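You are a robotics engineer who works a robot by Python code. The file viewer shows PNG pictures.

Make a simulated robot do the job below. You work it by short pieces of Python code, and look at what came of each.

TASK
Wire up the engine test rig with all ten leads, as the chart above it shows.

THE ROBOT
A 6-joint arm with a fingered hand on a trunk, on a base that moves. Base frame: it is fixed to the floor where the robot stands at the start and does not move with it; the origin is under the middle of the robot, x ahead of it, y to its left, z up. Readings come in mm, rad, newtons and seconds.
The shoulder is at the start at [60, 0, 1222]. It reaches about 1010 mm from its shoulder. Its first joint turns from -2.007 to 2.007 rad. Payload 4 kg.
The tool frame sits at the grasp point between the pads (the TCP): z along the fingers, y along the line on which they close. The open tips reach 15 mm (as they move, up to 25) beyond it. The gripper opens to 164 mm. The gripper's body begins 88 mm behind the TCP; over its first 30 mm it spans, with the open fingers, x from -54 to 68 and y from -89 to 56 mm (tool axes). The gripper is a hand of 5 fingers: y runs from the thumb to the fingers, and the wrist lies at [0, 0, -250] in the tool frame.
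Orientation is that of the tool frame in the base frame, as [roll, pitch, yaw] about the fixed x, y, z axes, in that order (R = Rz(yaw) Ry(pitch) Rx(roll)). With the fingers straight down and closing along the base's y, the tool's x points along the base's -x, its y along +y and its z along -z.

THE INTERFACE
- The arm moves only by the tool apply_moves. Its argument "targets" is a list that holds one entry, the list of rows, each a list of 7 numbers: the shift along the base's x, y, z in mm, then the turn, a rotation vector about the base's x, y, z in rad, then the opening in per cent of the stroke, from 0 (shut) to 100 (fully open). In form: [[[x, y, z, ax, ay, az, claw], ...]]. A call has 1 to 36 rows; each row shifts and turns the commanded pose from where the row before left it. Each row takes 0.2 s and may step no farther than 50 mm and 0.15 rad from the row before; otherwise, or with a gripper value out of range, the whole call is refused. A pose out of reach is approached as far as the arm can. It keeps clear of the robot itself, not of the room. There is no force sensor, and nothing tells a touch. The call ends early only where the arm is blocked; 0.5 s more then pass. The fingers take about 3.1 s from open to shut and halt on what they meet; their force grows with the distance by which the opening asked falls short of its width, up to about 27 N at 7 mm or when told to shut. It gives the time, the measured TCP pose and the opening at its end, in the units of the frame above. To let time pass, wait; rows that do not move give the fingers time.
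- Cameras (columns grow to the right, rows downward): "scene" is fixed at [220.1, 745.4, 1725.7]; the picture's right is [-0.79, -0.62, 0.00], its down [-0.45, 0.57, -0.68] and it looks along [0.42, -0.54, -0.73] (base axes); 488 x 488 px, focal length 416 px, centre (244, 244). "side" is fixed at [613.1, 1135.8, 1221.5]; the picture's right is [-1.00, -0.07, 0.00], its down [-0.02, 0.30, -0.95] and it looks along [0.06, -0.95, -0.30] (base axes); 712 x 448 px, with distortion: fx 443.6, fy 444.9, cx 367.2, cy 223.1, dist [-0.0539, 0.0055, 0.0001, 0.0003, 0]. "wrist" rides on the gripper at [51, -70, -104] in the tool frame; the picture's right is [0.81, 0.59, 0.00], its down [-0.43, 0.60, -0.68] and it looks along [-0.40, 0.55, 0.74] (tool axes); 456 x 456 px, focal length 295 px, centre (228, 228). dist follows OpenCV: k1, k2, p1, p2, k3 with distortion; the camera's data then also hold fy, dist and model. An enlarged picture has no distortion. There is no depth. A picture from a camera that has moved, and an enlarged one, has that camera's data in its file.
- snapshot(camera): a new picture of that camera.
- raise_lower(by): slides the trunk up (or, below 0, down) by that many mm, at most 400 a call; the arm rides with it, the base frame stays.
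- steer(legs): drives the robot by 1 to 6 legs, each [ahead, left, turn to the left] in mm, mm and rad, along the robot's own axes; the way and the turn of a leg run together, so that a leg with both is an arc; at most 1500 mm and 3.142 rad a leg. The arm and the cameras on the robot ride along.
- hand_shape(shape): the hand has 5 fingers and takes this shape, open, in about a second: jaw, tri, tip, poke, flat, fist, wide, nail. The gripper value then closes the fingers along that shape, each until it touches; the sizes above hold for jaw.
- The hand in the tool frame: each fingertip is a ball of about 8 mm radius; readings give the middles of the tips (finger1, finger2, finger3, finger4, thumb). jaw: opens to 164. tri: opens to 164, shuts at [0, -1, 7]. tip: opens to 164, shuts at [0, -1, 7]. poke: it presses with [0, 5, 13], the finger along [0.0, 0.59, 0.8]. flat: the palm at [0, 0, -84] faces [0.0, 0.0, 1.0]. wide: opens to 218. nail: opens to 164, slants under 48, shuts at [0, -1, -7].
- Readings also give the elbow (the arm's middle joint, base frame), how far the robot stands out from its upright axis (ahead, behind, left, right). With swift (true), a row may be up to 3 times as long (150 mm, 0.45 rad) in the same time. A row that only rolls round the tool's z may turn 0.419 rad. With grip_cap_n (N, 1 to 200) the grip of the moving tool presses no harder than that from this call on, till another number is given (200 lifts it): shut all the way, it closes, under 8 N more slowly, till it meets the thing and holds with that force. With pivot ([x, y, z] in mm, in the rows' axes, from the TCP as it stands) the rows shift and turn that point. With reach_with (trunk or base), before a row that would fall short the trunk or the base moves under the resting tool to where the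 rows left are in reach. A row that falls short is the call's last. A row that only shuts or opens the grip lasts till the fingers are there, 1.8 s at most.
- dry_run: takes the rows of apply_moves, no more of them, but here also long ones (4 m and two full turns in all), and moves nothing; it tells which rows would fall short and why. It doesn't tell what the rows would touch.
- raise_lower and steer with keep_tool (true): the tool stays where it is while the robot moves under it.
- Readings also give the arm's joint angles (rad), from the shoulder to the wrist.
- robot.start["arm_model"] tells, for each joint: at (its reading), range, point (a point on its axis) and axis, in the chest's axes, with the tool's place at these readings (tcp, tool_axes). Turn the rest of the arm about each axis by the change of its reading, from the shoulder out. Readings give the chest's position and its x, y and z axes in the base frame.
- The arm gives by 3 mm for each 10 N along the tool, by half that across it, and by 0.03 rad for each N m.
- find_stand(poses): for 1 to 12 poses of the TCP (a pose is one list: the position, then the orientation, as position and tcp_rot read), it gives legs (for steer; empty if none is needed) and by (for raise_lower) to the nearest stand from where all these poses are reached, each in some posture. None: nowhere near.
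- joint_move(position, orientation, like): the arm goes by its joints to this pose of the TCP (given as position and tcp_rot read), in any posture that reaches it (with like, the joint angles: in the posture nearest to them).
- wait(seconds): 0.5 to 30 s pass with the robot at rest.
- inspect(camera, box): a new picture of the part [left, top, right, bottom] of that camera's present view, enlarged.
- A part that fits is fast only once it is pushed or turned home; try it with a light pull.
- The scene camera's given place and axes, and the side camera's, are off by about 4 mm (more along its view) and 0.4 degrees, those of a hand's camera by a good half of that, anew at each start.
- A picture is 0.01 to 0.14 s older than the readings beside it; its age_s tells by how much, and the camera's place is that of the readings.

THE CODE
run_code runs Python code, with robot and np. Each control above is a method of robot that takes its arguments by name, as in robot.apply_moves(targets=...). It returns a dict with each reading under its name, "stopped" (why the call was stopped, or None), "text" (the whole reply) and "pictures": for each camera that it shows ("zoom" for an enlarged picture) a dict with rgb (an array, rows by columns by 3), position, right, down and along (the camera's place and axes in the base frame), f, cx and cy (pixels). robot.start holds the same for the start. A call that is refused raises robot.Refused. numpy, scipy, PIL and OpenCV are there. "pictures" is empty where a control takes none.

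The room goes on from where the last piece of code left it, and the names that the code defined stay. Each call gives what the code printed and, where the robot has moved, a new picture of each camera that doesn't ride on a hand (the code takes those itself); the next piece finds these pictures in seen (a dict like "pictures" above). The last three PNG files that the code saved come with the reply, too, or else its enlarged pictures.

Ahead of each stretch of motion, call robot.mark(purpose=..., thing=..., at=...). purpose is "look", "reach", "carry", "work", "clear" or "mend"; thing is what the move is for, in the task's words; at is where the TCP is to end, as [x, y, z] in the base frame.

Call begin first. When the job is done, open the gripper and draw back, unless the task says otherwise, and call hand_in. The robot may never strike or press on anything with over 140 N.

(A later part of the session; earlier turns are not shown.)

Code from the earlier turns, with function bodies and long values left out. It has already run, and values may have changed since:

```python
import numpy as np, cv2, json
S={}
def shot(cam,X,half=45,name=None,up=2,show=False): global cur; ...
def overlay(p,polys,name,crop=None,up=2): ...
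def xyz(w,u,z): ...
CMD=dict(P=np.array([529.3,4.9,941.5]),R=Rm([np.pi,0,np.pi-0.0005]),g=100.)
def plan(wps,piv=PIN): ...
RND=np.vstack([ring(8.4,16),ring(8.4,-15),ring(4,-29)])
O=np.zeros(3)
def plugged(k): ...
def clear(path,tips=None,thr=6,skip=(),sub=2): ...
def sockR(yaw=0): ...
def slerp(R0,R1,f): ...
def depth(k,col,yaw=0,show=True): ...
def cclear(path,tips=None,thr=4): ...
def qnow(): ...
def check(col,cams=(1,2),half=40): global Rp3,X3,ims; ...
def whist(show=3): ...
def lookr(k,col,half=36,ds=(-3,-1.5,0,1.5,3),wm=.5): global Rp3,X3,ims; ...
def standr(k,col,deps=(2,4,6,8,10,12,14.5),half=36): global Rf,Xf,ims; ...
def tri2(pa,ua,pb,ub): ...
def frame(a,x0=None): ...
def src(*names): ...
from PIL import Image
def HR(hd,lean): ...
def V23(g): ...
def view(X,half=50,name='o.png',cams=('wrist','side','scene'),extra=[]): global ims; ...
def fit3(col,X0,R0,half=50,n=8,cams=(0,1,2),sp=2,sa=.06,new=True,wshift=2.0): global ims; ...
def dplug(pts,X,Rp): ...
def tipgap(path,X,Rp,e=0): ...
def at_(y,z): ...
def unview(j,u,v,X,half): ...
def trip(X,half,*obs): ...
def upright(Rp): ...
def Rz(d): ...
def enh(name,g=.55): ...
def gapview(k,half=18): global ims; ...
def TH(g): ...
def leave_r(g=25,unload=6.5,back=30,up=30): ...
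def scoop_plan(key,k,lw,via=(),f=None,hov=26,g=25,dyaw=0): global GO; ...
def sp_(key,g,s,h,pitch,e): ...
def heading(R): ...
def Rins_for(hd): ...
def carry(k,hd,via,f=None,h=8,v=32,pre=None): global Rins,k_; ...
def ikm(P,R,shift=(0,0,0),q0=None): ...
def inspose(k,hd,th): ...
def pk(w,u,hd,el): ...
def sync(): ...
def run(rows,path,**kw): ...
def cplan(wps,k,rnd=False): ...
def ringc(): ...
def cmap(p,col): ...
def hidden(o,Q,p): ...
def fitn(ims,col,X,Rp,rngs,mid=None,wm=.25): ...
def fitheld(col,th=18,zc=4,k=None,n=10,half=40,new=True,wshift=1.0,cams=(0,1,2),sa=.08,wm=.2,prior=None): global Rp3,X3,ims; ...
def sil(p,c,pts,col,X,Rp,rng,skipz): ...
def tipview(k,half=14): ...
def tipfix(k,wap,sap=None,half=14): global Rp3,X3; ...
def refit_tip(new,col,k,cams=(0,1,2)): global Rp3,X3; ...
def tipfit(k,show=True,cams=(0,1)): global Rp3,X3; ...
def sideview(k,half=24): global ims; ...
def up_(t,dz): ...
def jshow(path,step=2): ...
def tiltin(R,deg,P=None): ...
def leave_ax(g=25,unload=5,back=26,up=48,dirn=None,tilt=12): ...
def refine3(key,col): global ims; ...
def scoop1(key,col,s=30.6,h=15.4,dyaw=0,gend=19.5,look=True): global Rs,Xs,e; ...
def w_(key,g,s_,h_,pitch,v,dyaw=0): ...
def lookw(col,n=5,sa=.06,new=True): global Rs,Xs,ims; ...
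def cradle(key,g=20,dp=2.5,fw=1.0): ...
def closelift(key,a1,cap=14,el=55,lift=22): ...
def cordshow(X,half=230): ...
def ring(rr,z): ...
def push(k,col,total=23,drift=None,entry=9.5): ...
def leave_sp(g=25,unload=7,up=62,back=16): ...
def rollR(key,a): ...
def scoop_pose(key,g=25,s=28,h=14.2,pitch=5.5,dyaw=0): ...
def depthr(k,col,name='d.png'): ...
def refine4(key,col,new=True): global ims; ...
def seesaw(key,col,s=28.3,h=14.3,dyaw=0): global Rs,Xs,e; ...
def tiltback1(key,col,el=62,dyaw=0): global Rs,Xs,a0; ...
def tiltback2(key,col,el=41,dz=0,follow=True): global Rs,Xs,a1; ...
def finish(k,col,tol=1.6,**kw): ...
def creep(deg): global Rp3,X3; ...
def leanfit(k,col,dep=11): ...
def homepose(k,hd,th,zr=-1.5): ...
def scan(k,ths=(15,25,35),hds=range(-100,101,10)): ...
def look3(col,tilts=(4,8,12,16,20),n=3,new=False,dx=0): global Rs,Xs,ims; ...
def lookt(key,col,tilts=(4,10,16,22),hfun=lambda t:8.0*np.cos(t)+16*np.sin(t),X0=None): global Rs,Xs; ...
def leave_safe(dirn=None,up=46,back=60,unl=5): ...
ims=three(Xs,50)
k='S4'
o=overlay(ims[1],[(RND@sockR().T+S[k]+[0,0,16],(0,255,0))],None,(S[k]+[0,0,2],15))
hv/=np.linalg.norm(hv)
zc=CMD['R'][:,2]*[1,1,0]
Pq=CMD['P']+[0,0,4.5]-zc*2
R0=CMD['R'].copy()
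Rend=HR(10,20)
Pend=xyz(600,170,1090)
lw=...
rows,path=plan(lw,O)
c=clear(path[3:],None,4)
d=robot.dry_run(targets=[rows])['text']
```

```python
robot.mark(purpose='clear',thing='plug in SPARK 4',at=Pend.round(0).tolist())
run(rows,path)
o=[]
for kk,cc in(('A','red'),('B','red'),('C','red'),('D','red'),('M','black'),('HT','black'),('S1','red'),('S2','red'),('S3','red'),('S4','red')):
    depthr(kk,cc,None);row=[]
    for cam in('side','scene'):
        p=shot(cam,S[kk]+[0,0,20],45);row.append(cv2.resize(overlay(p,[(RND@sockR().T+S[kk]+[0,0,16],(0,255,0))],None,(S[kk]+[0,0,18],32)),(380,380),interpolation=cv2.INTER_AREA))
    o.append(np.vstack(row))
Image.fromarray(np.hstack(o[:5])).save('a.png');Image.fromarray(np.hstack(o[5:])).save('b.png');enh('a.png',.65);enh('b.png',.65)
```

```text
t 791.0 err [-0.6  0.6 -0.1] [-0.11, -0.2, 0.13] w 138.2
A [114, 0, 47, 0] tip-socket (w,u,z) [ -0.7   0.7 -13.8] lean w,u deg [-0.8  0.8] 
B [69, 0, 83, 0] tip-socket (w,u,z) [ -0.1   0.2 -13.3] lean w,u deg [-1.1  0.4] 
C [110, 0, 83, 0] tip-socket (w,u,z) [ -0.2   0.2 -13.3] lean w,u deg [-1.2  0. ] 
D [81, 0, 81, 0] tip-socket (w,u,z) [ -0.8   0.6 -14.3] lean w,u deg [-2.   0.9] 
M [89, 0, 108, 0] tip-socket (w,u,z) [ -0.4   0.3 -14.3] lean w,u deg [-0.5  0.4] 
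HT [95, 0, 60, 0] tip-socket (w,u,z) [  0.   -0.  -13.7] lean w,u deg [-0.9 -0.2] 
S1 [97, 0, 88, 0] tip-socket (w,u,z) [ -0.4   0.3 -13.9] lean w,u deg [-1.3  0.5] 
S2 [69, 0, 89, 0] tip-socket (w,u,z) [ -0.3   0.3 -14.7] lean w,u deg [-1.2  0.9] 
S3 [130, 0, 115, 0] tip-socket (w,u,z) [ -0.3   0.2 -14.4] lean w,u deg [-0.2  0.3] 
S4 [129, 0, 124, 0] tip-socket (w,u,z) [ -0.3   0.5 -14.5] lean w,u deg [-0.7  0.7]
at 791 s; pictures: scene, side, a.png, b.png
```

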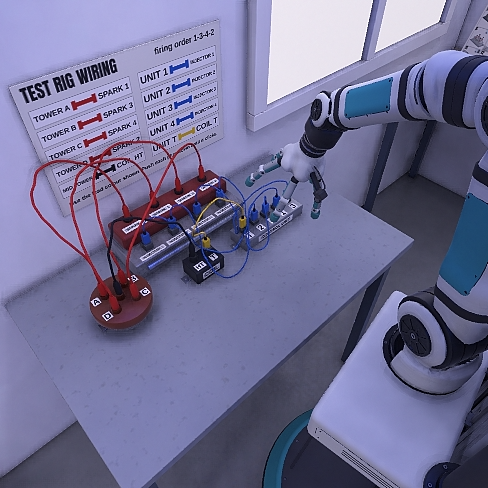

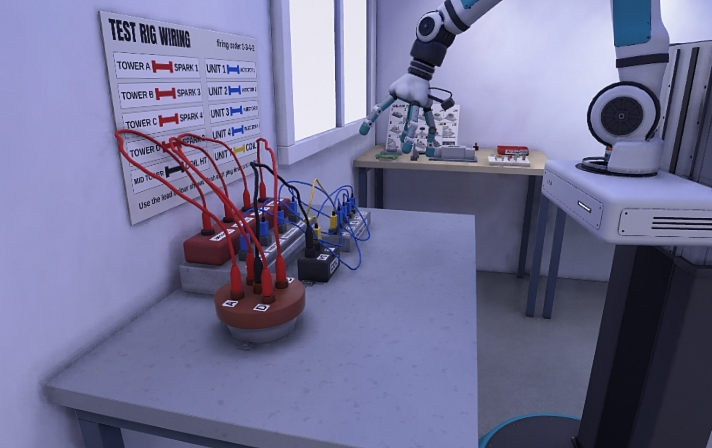

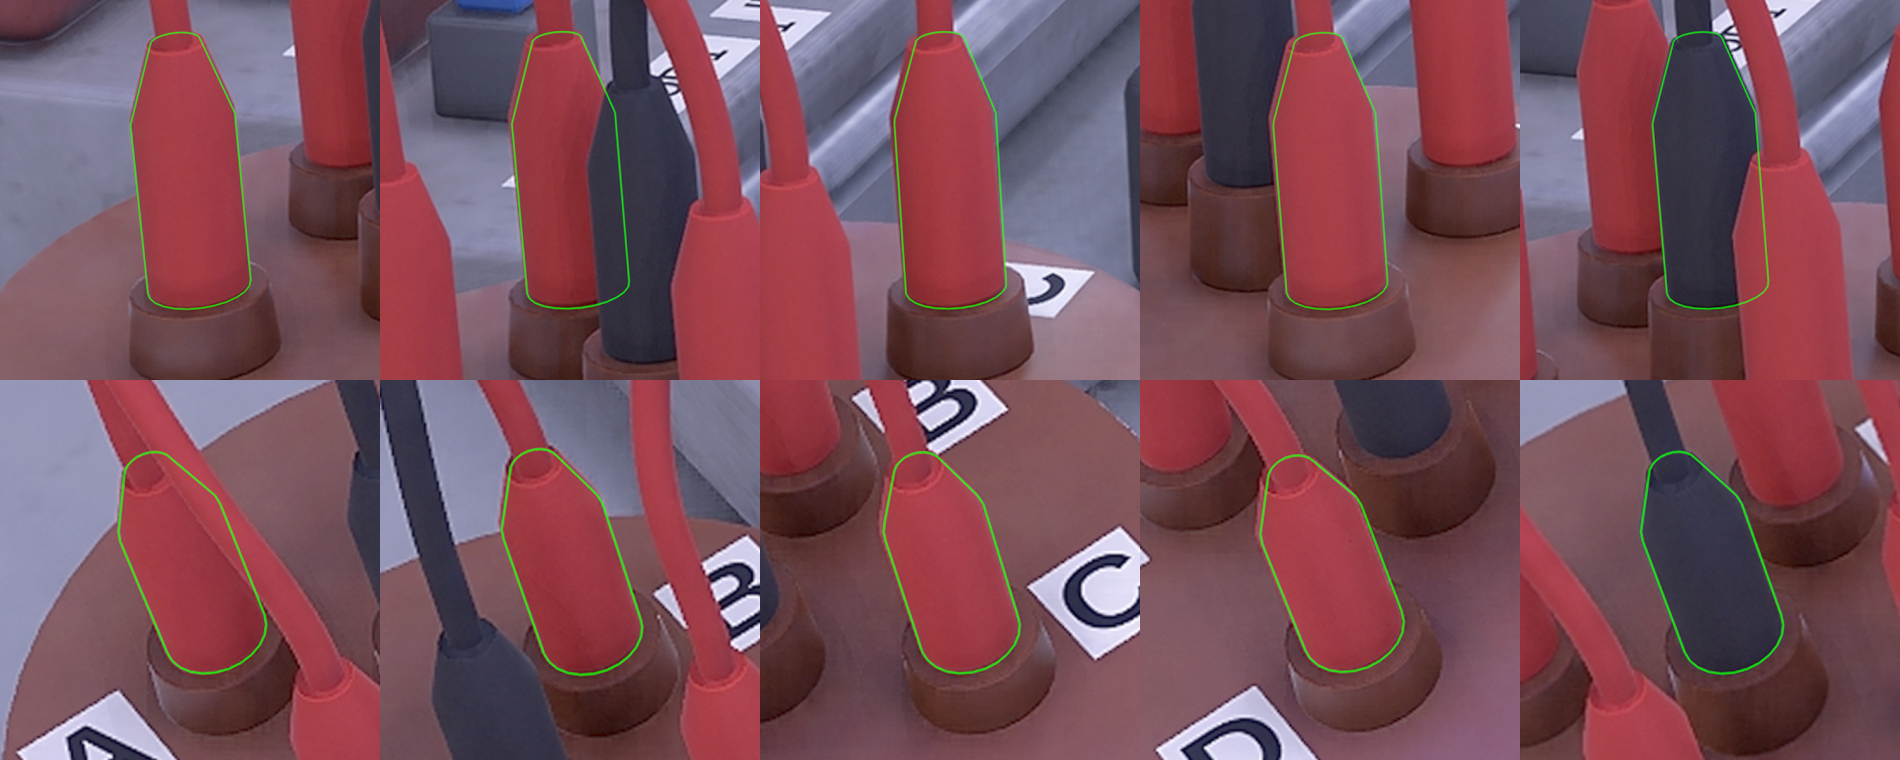

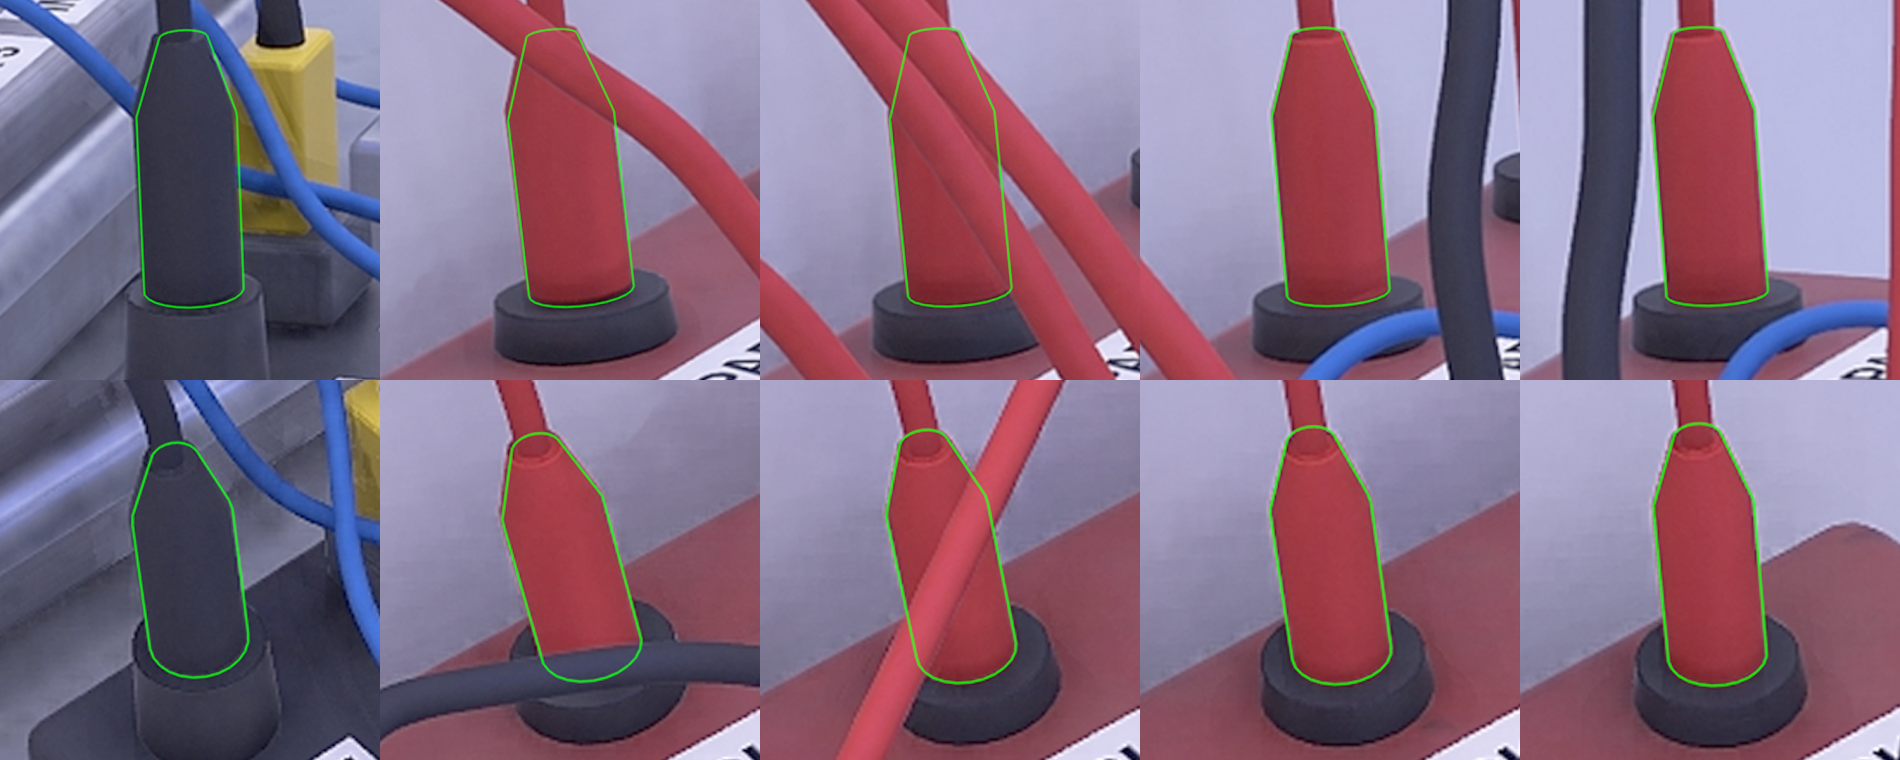

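```python
o=[]
for kk in('A','B','C','D','M','HT','S1','S2','S3','S4'):
    p=shot('side',S[kk]+[0,0,20],45);o.append(cv2.resize(overlay(p,[],None,(S[kk]+[0,0,2],14)),(380,380),interpolation=cv2.INTER_AREA))
Image.fromarray(np.vstack([np.hstack(o[:5]),np.hstack(o[5:])])).save('a.png');enh('a.png',.6)
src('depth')
for kk,cc in(('UT','yellow'),('CT','yellow'),('U1','blue'),('U2','blue'),('U3','blue'),('U4','blue'),('I1','blue'),('I2','blue'),('I3','blue'),('I4','blue')):
    depth(kk,cc)
o=[]
for kk in('UT','U2','U4','U1','U3','CT','I1','I2','I3','I4'):
    p=shot('scene',S[kk]+[0,0,15],45);o.append(cv2.resize(overlay(p,[],None,(S[kk]+[0,0,8],34)),(380,380),interpolation=cv2.INTER_AREA))
Image.fromarray(np.vstack([np.hstack(o[:5]),np.hstack(o[5:])])).save('b.png');enh('b.png',.7)
```

```text
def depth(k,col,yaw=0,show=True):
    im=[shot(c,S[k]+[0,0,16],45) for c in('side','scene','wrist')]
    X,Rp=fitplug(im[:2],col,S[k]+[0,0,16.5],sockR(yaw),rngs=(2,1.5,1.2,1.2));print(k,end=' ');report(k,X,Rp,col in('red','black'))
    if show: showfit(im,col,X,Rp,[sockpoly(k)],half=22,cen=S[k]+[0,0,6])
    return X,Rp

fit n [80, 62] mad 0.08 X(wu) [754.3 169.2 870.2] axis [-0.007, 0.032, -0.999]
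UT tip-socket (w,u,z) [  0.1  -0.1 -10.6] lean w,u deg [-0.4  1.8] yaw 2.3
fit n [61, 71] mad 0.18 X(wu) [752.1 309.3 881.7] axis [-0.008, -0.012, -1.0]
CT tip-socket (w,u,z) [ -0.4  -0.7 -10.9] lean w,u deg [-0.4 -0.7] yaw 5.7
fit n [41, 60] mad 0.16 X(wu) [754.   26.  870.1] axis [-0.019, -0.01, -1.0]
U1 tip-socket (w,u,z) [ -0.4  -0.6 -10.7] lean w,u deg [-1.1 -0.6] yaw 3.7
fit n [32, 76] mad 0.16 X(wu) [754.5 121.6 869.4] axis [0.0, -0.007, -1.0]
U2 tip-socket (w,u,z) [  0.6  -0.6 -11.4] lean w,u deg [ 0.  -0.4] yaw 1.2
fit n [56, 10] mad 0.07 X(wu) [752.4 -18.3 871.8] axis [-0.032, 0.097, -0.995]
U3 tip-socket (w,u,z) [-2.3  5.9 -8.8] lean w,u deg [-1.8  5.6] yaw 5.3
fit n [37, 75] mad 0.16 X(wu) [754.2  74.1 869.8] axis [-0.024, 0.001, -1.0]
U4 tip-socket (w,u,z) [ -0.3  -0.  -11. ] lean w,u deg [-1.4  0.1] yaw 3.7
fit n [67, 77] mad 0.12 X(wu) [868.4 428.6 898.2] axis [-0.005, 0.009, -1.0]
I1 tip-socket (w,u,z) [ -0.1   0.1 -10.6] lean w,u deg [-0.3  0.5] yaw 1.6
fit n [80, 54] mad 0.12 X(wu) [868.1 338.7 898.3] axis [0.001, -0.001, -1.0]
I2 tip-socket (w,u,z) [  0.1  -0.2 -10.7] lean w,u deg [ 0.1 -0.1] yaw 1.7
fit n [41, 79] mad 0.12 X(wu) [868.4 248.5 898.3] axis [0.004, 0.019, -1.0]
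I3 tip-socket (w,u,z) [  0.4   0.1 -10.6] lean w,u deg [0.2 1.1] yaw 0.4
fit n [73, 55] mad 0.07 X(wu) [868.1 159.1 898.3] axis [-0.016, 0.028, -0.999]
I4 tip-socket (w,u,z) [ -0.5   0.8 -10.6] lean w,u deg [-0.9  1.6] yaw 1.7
at 791 s; pictures: a.png, o.png, b.png
```

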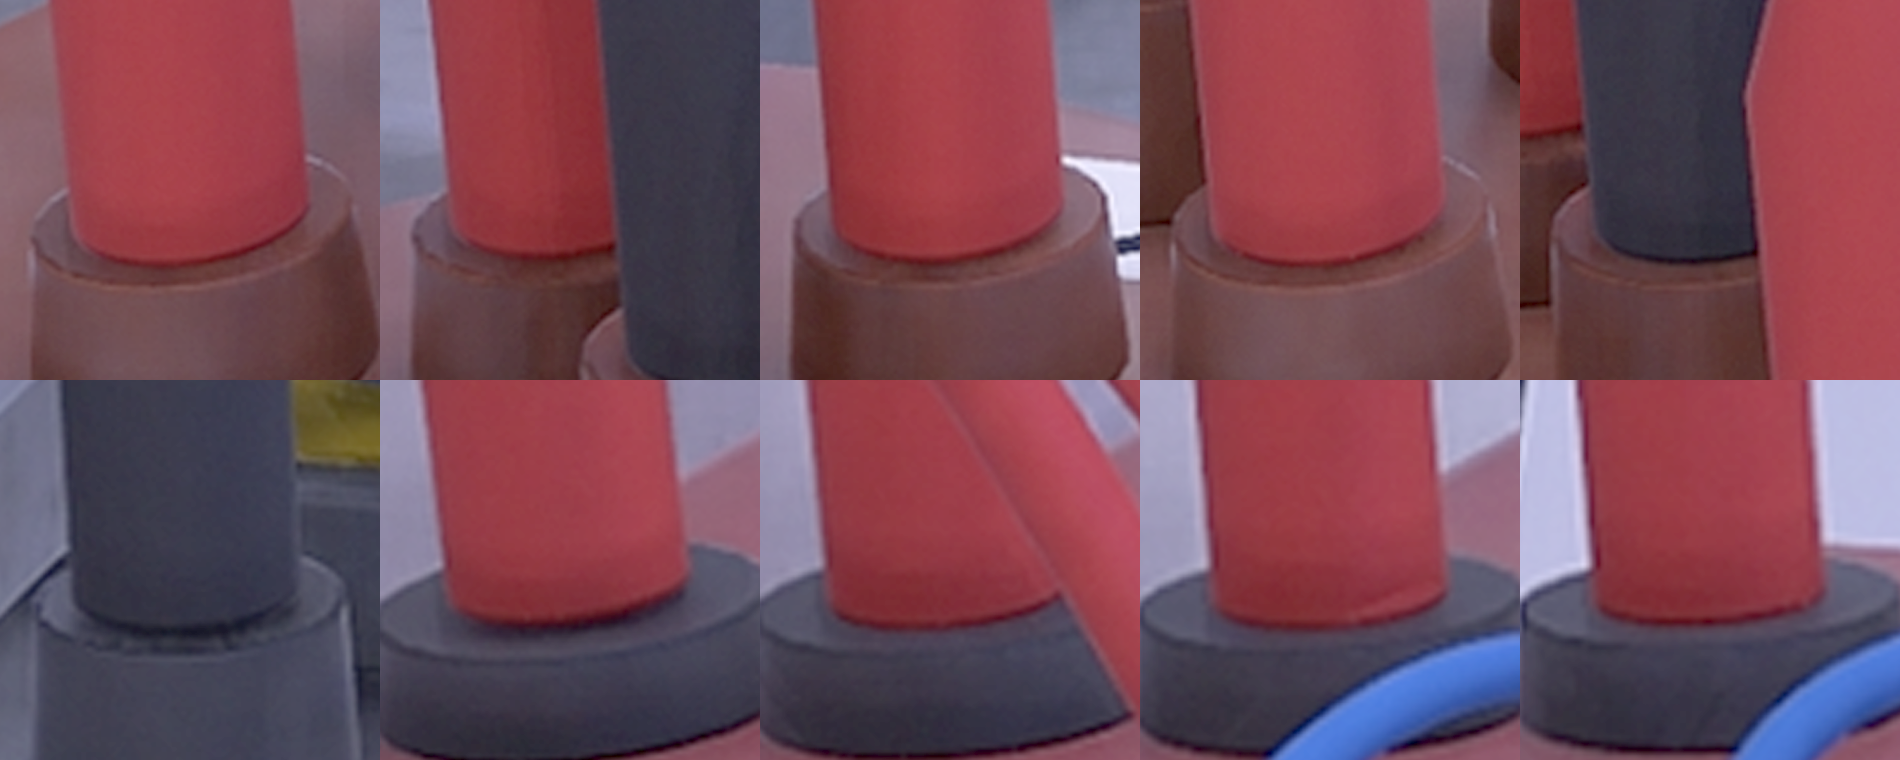

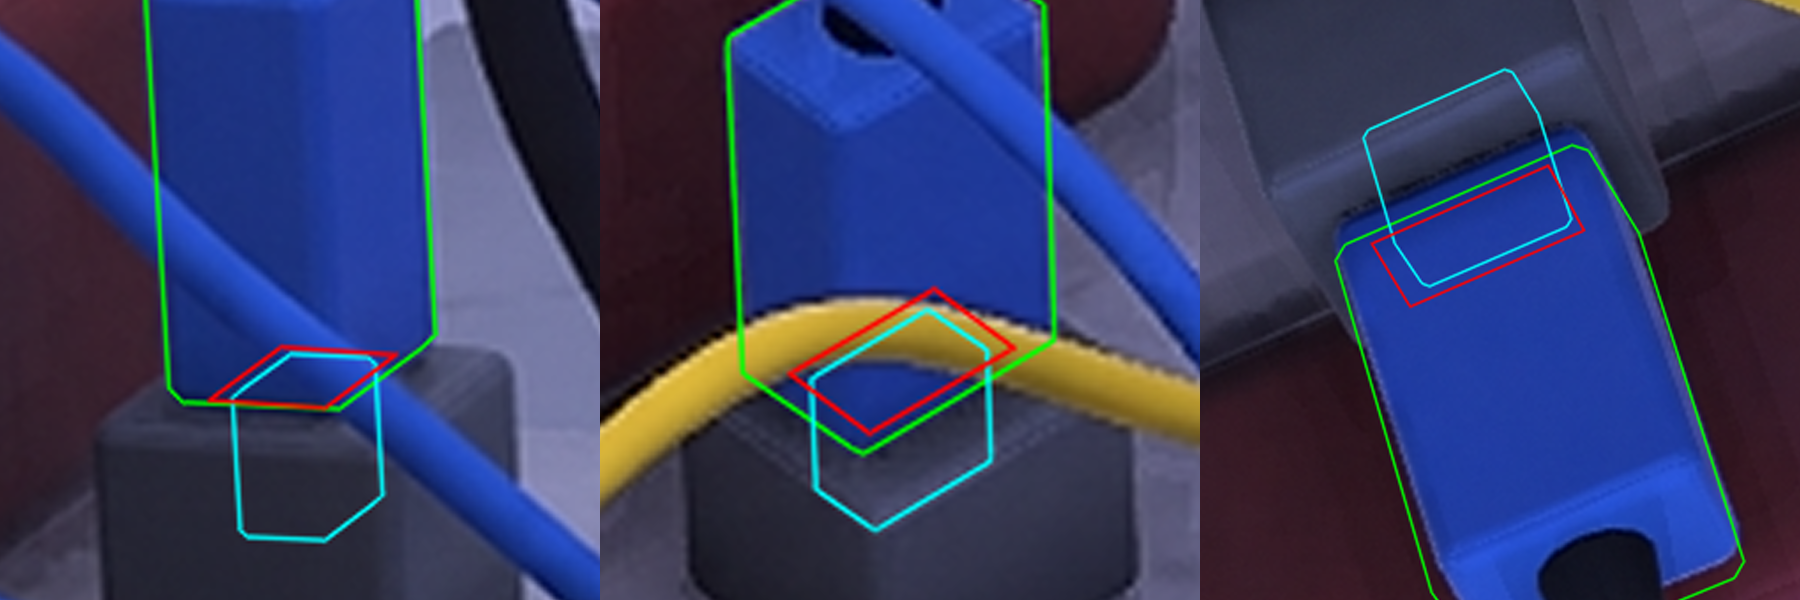

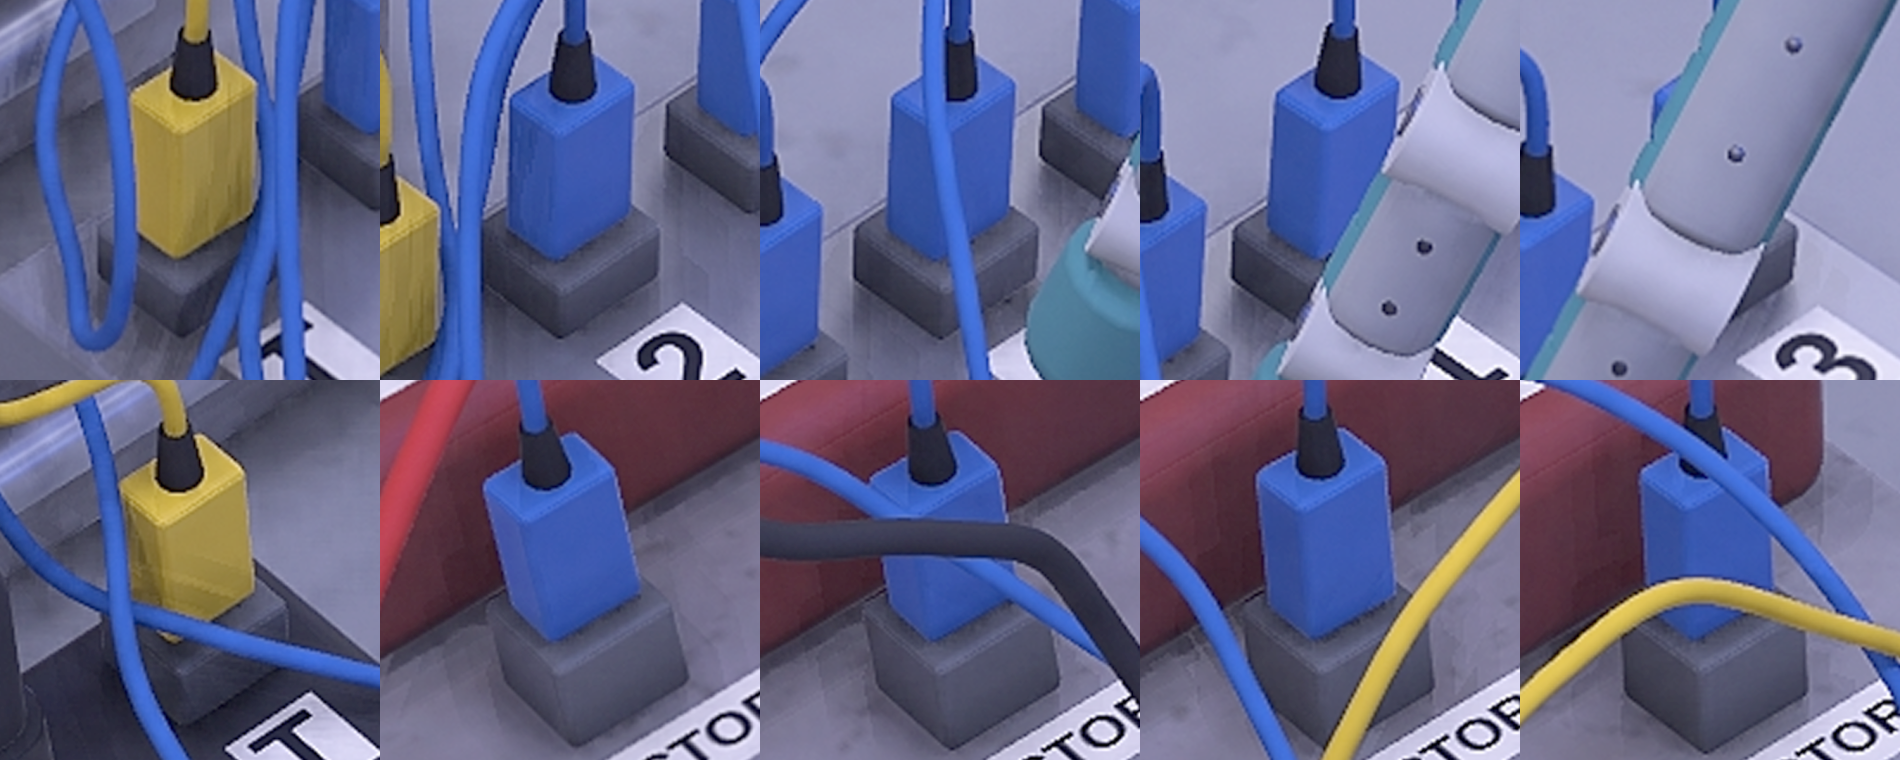

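```python
ims=[]
for cam in ['side','wrist','scene']:
    try:
        p=shot(cam,S['U3']+np.array([0,0,15]),45)
        ims.append(overlay(p,[(S['U3'],(255,0,255))],None,(S['U3']+np.array([0,10,12]),60)))
    except Exception as e: print(cam,e)
Image.fromarray(np.hstack(ims)).save('u3.png')
a=robot.snapshot(camera='scene')['pictures']['scene']['rgb']
Image.fromarray(a).resize((976,976),Image.LANCZOS).save('scene_final.png')
a=robot.snapshot(camera='side')['pictures']['side']['rgb']
Image.fromarray(a).resize((1424,896),Image.LANCZOS).save('side_final.png')
```

```text
at 791 s; pictures: u3.png, scene_final.png, side_final.png
```

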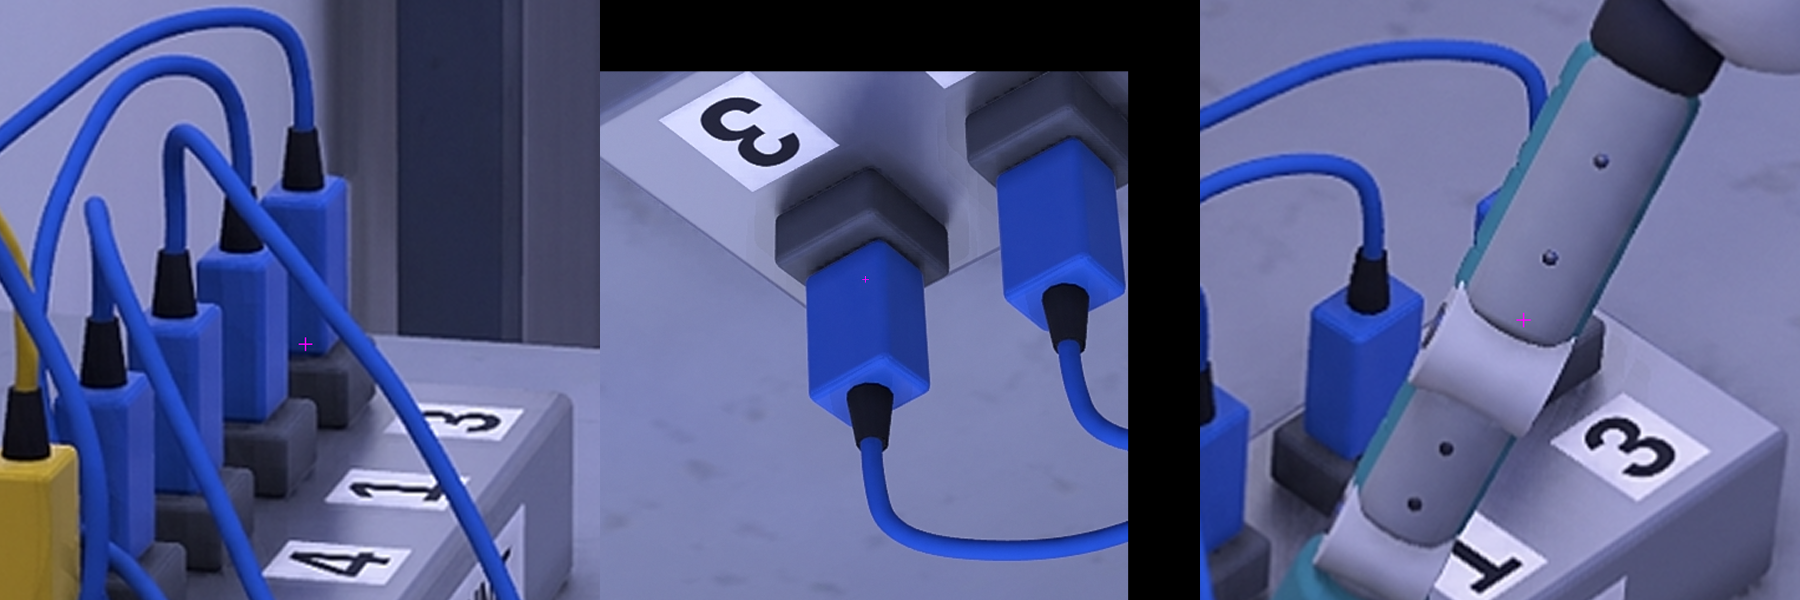

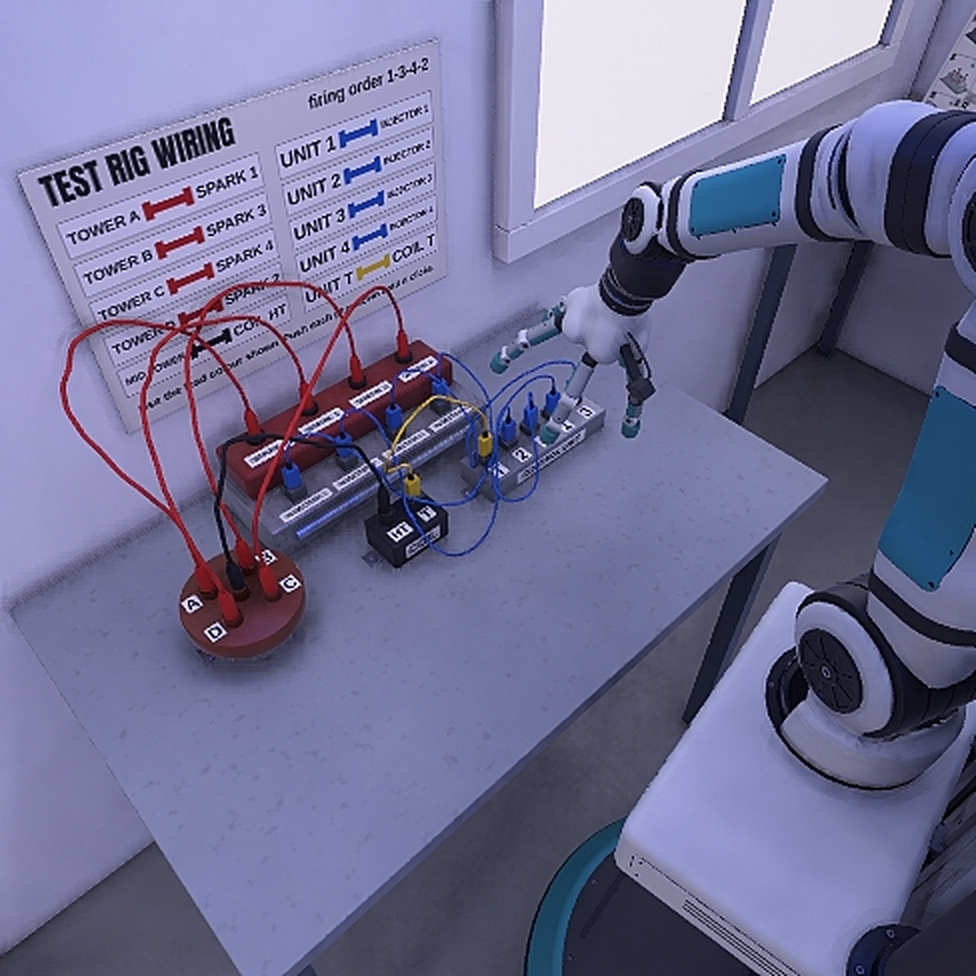

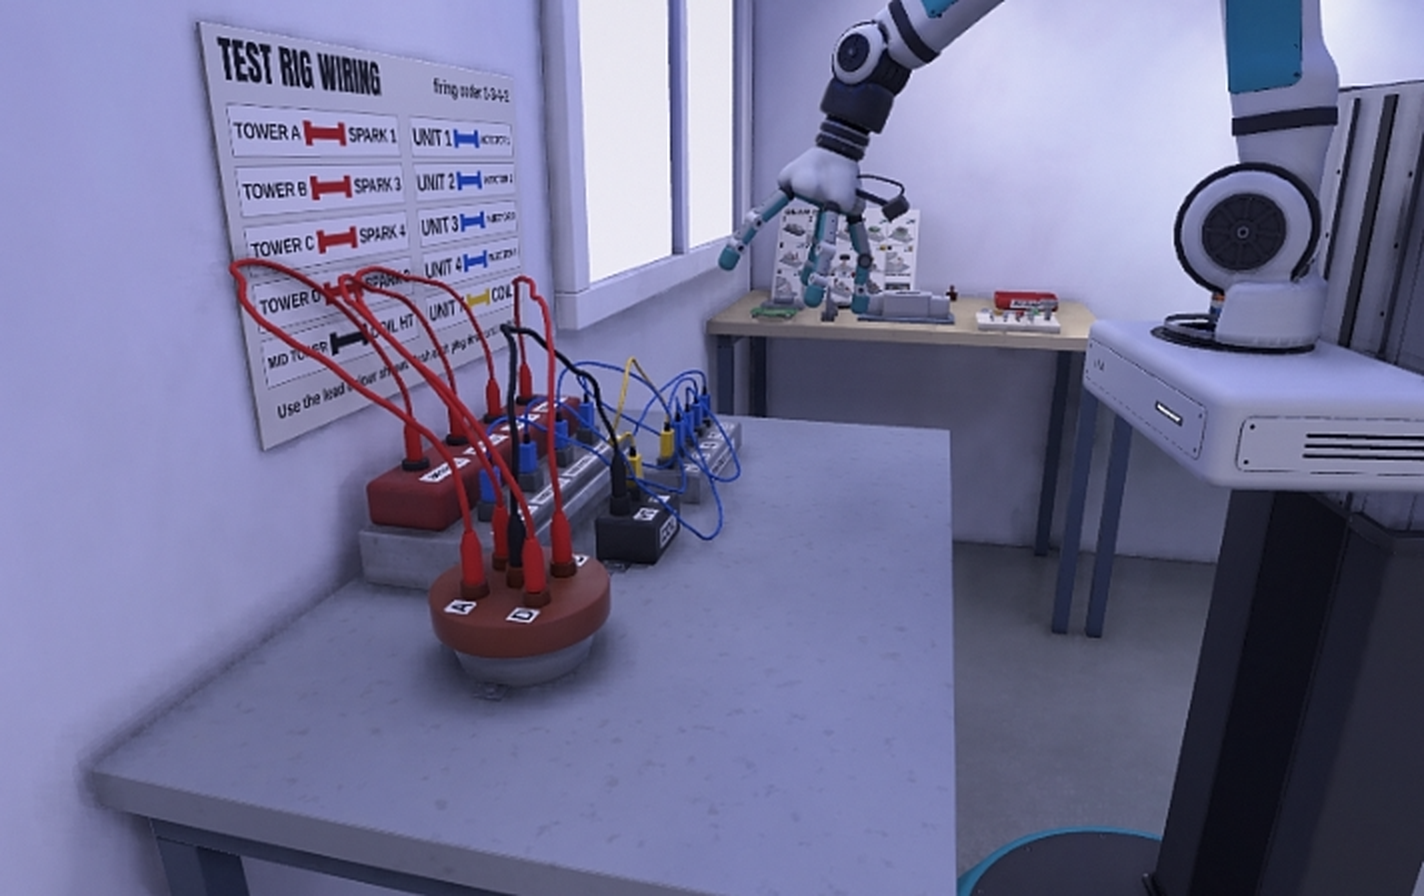

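Request:
hand_in()

```text
Handed in.
```

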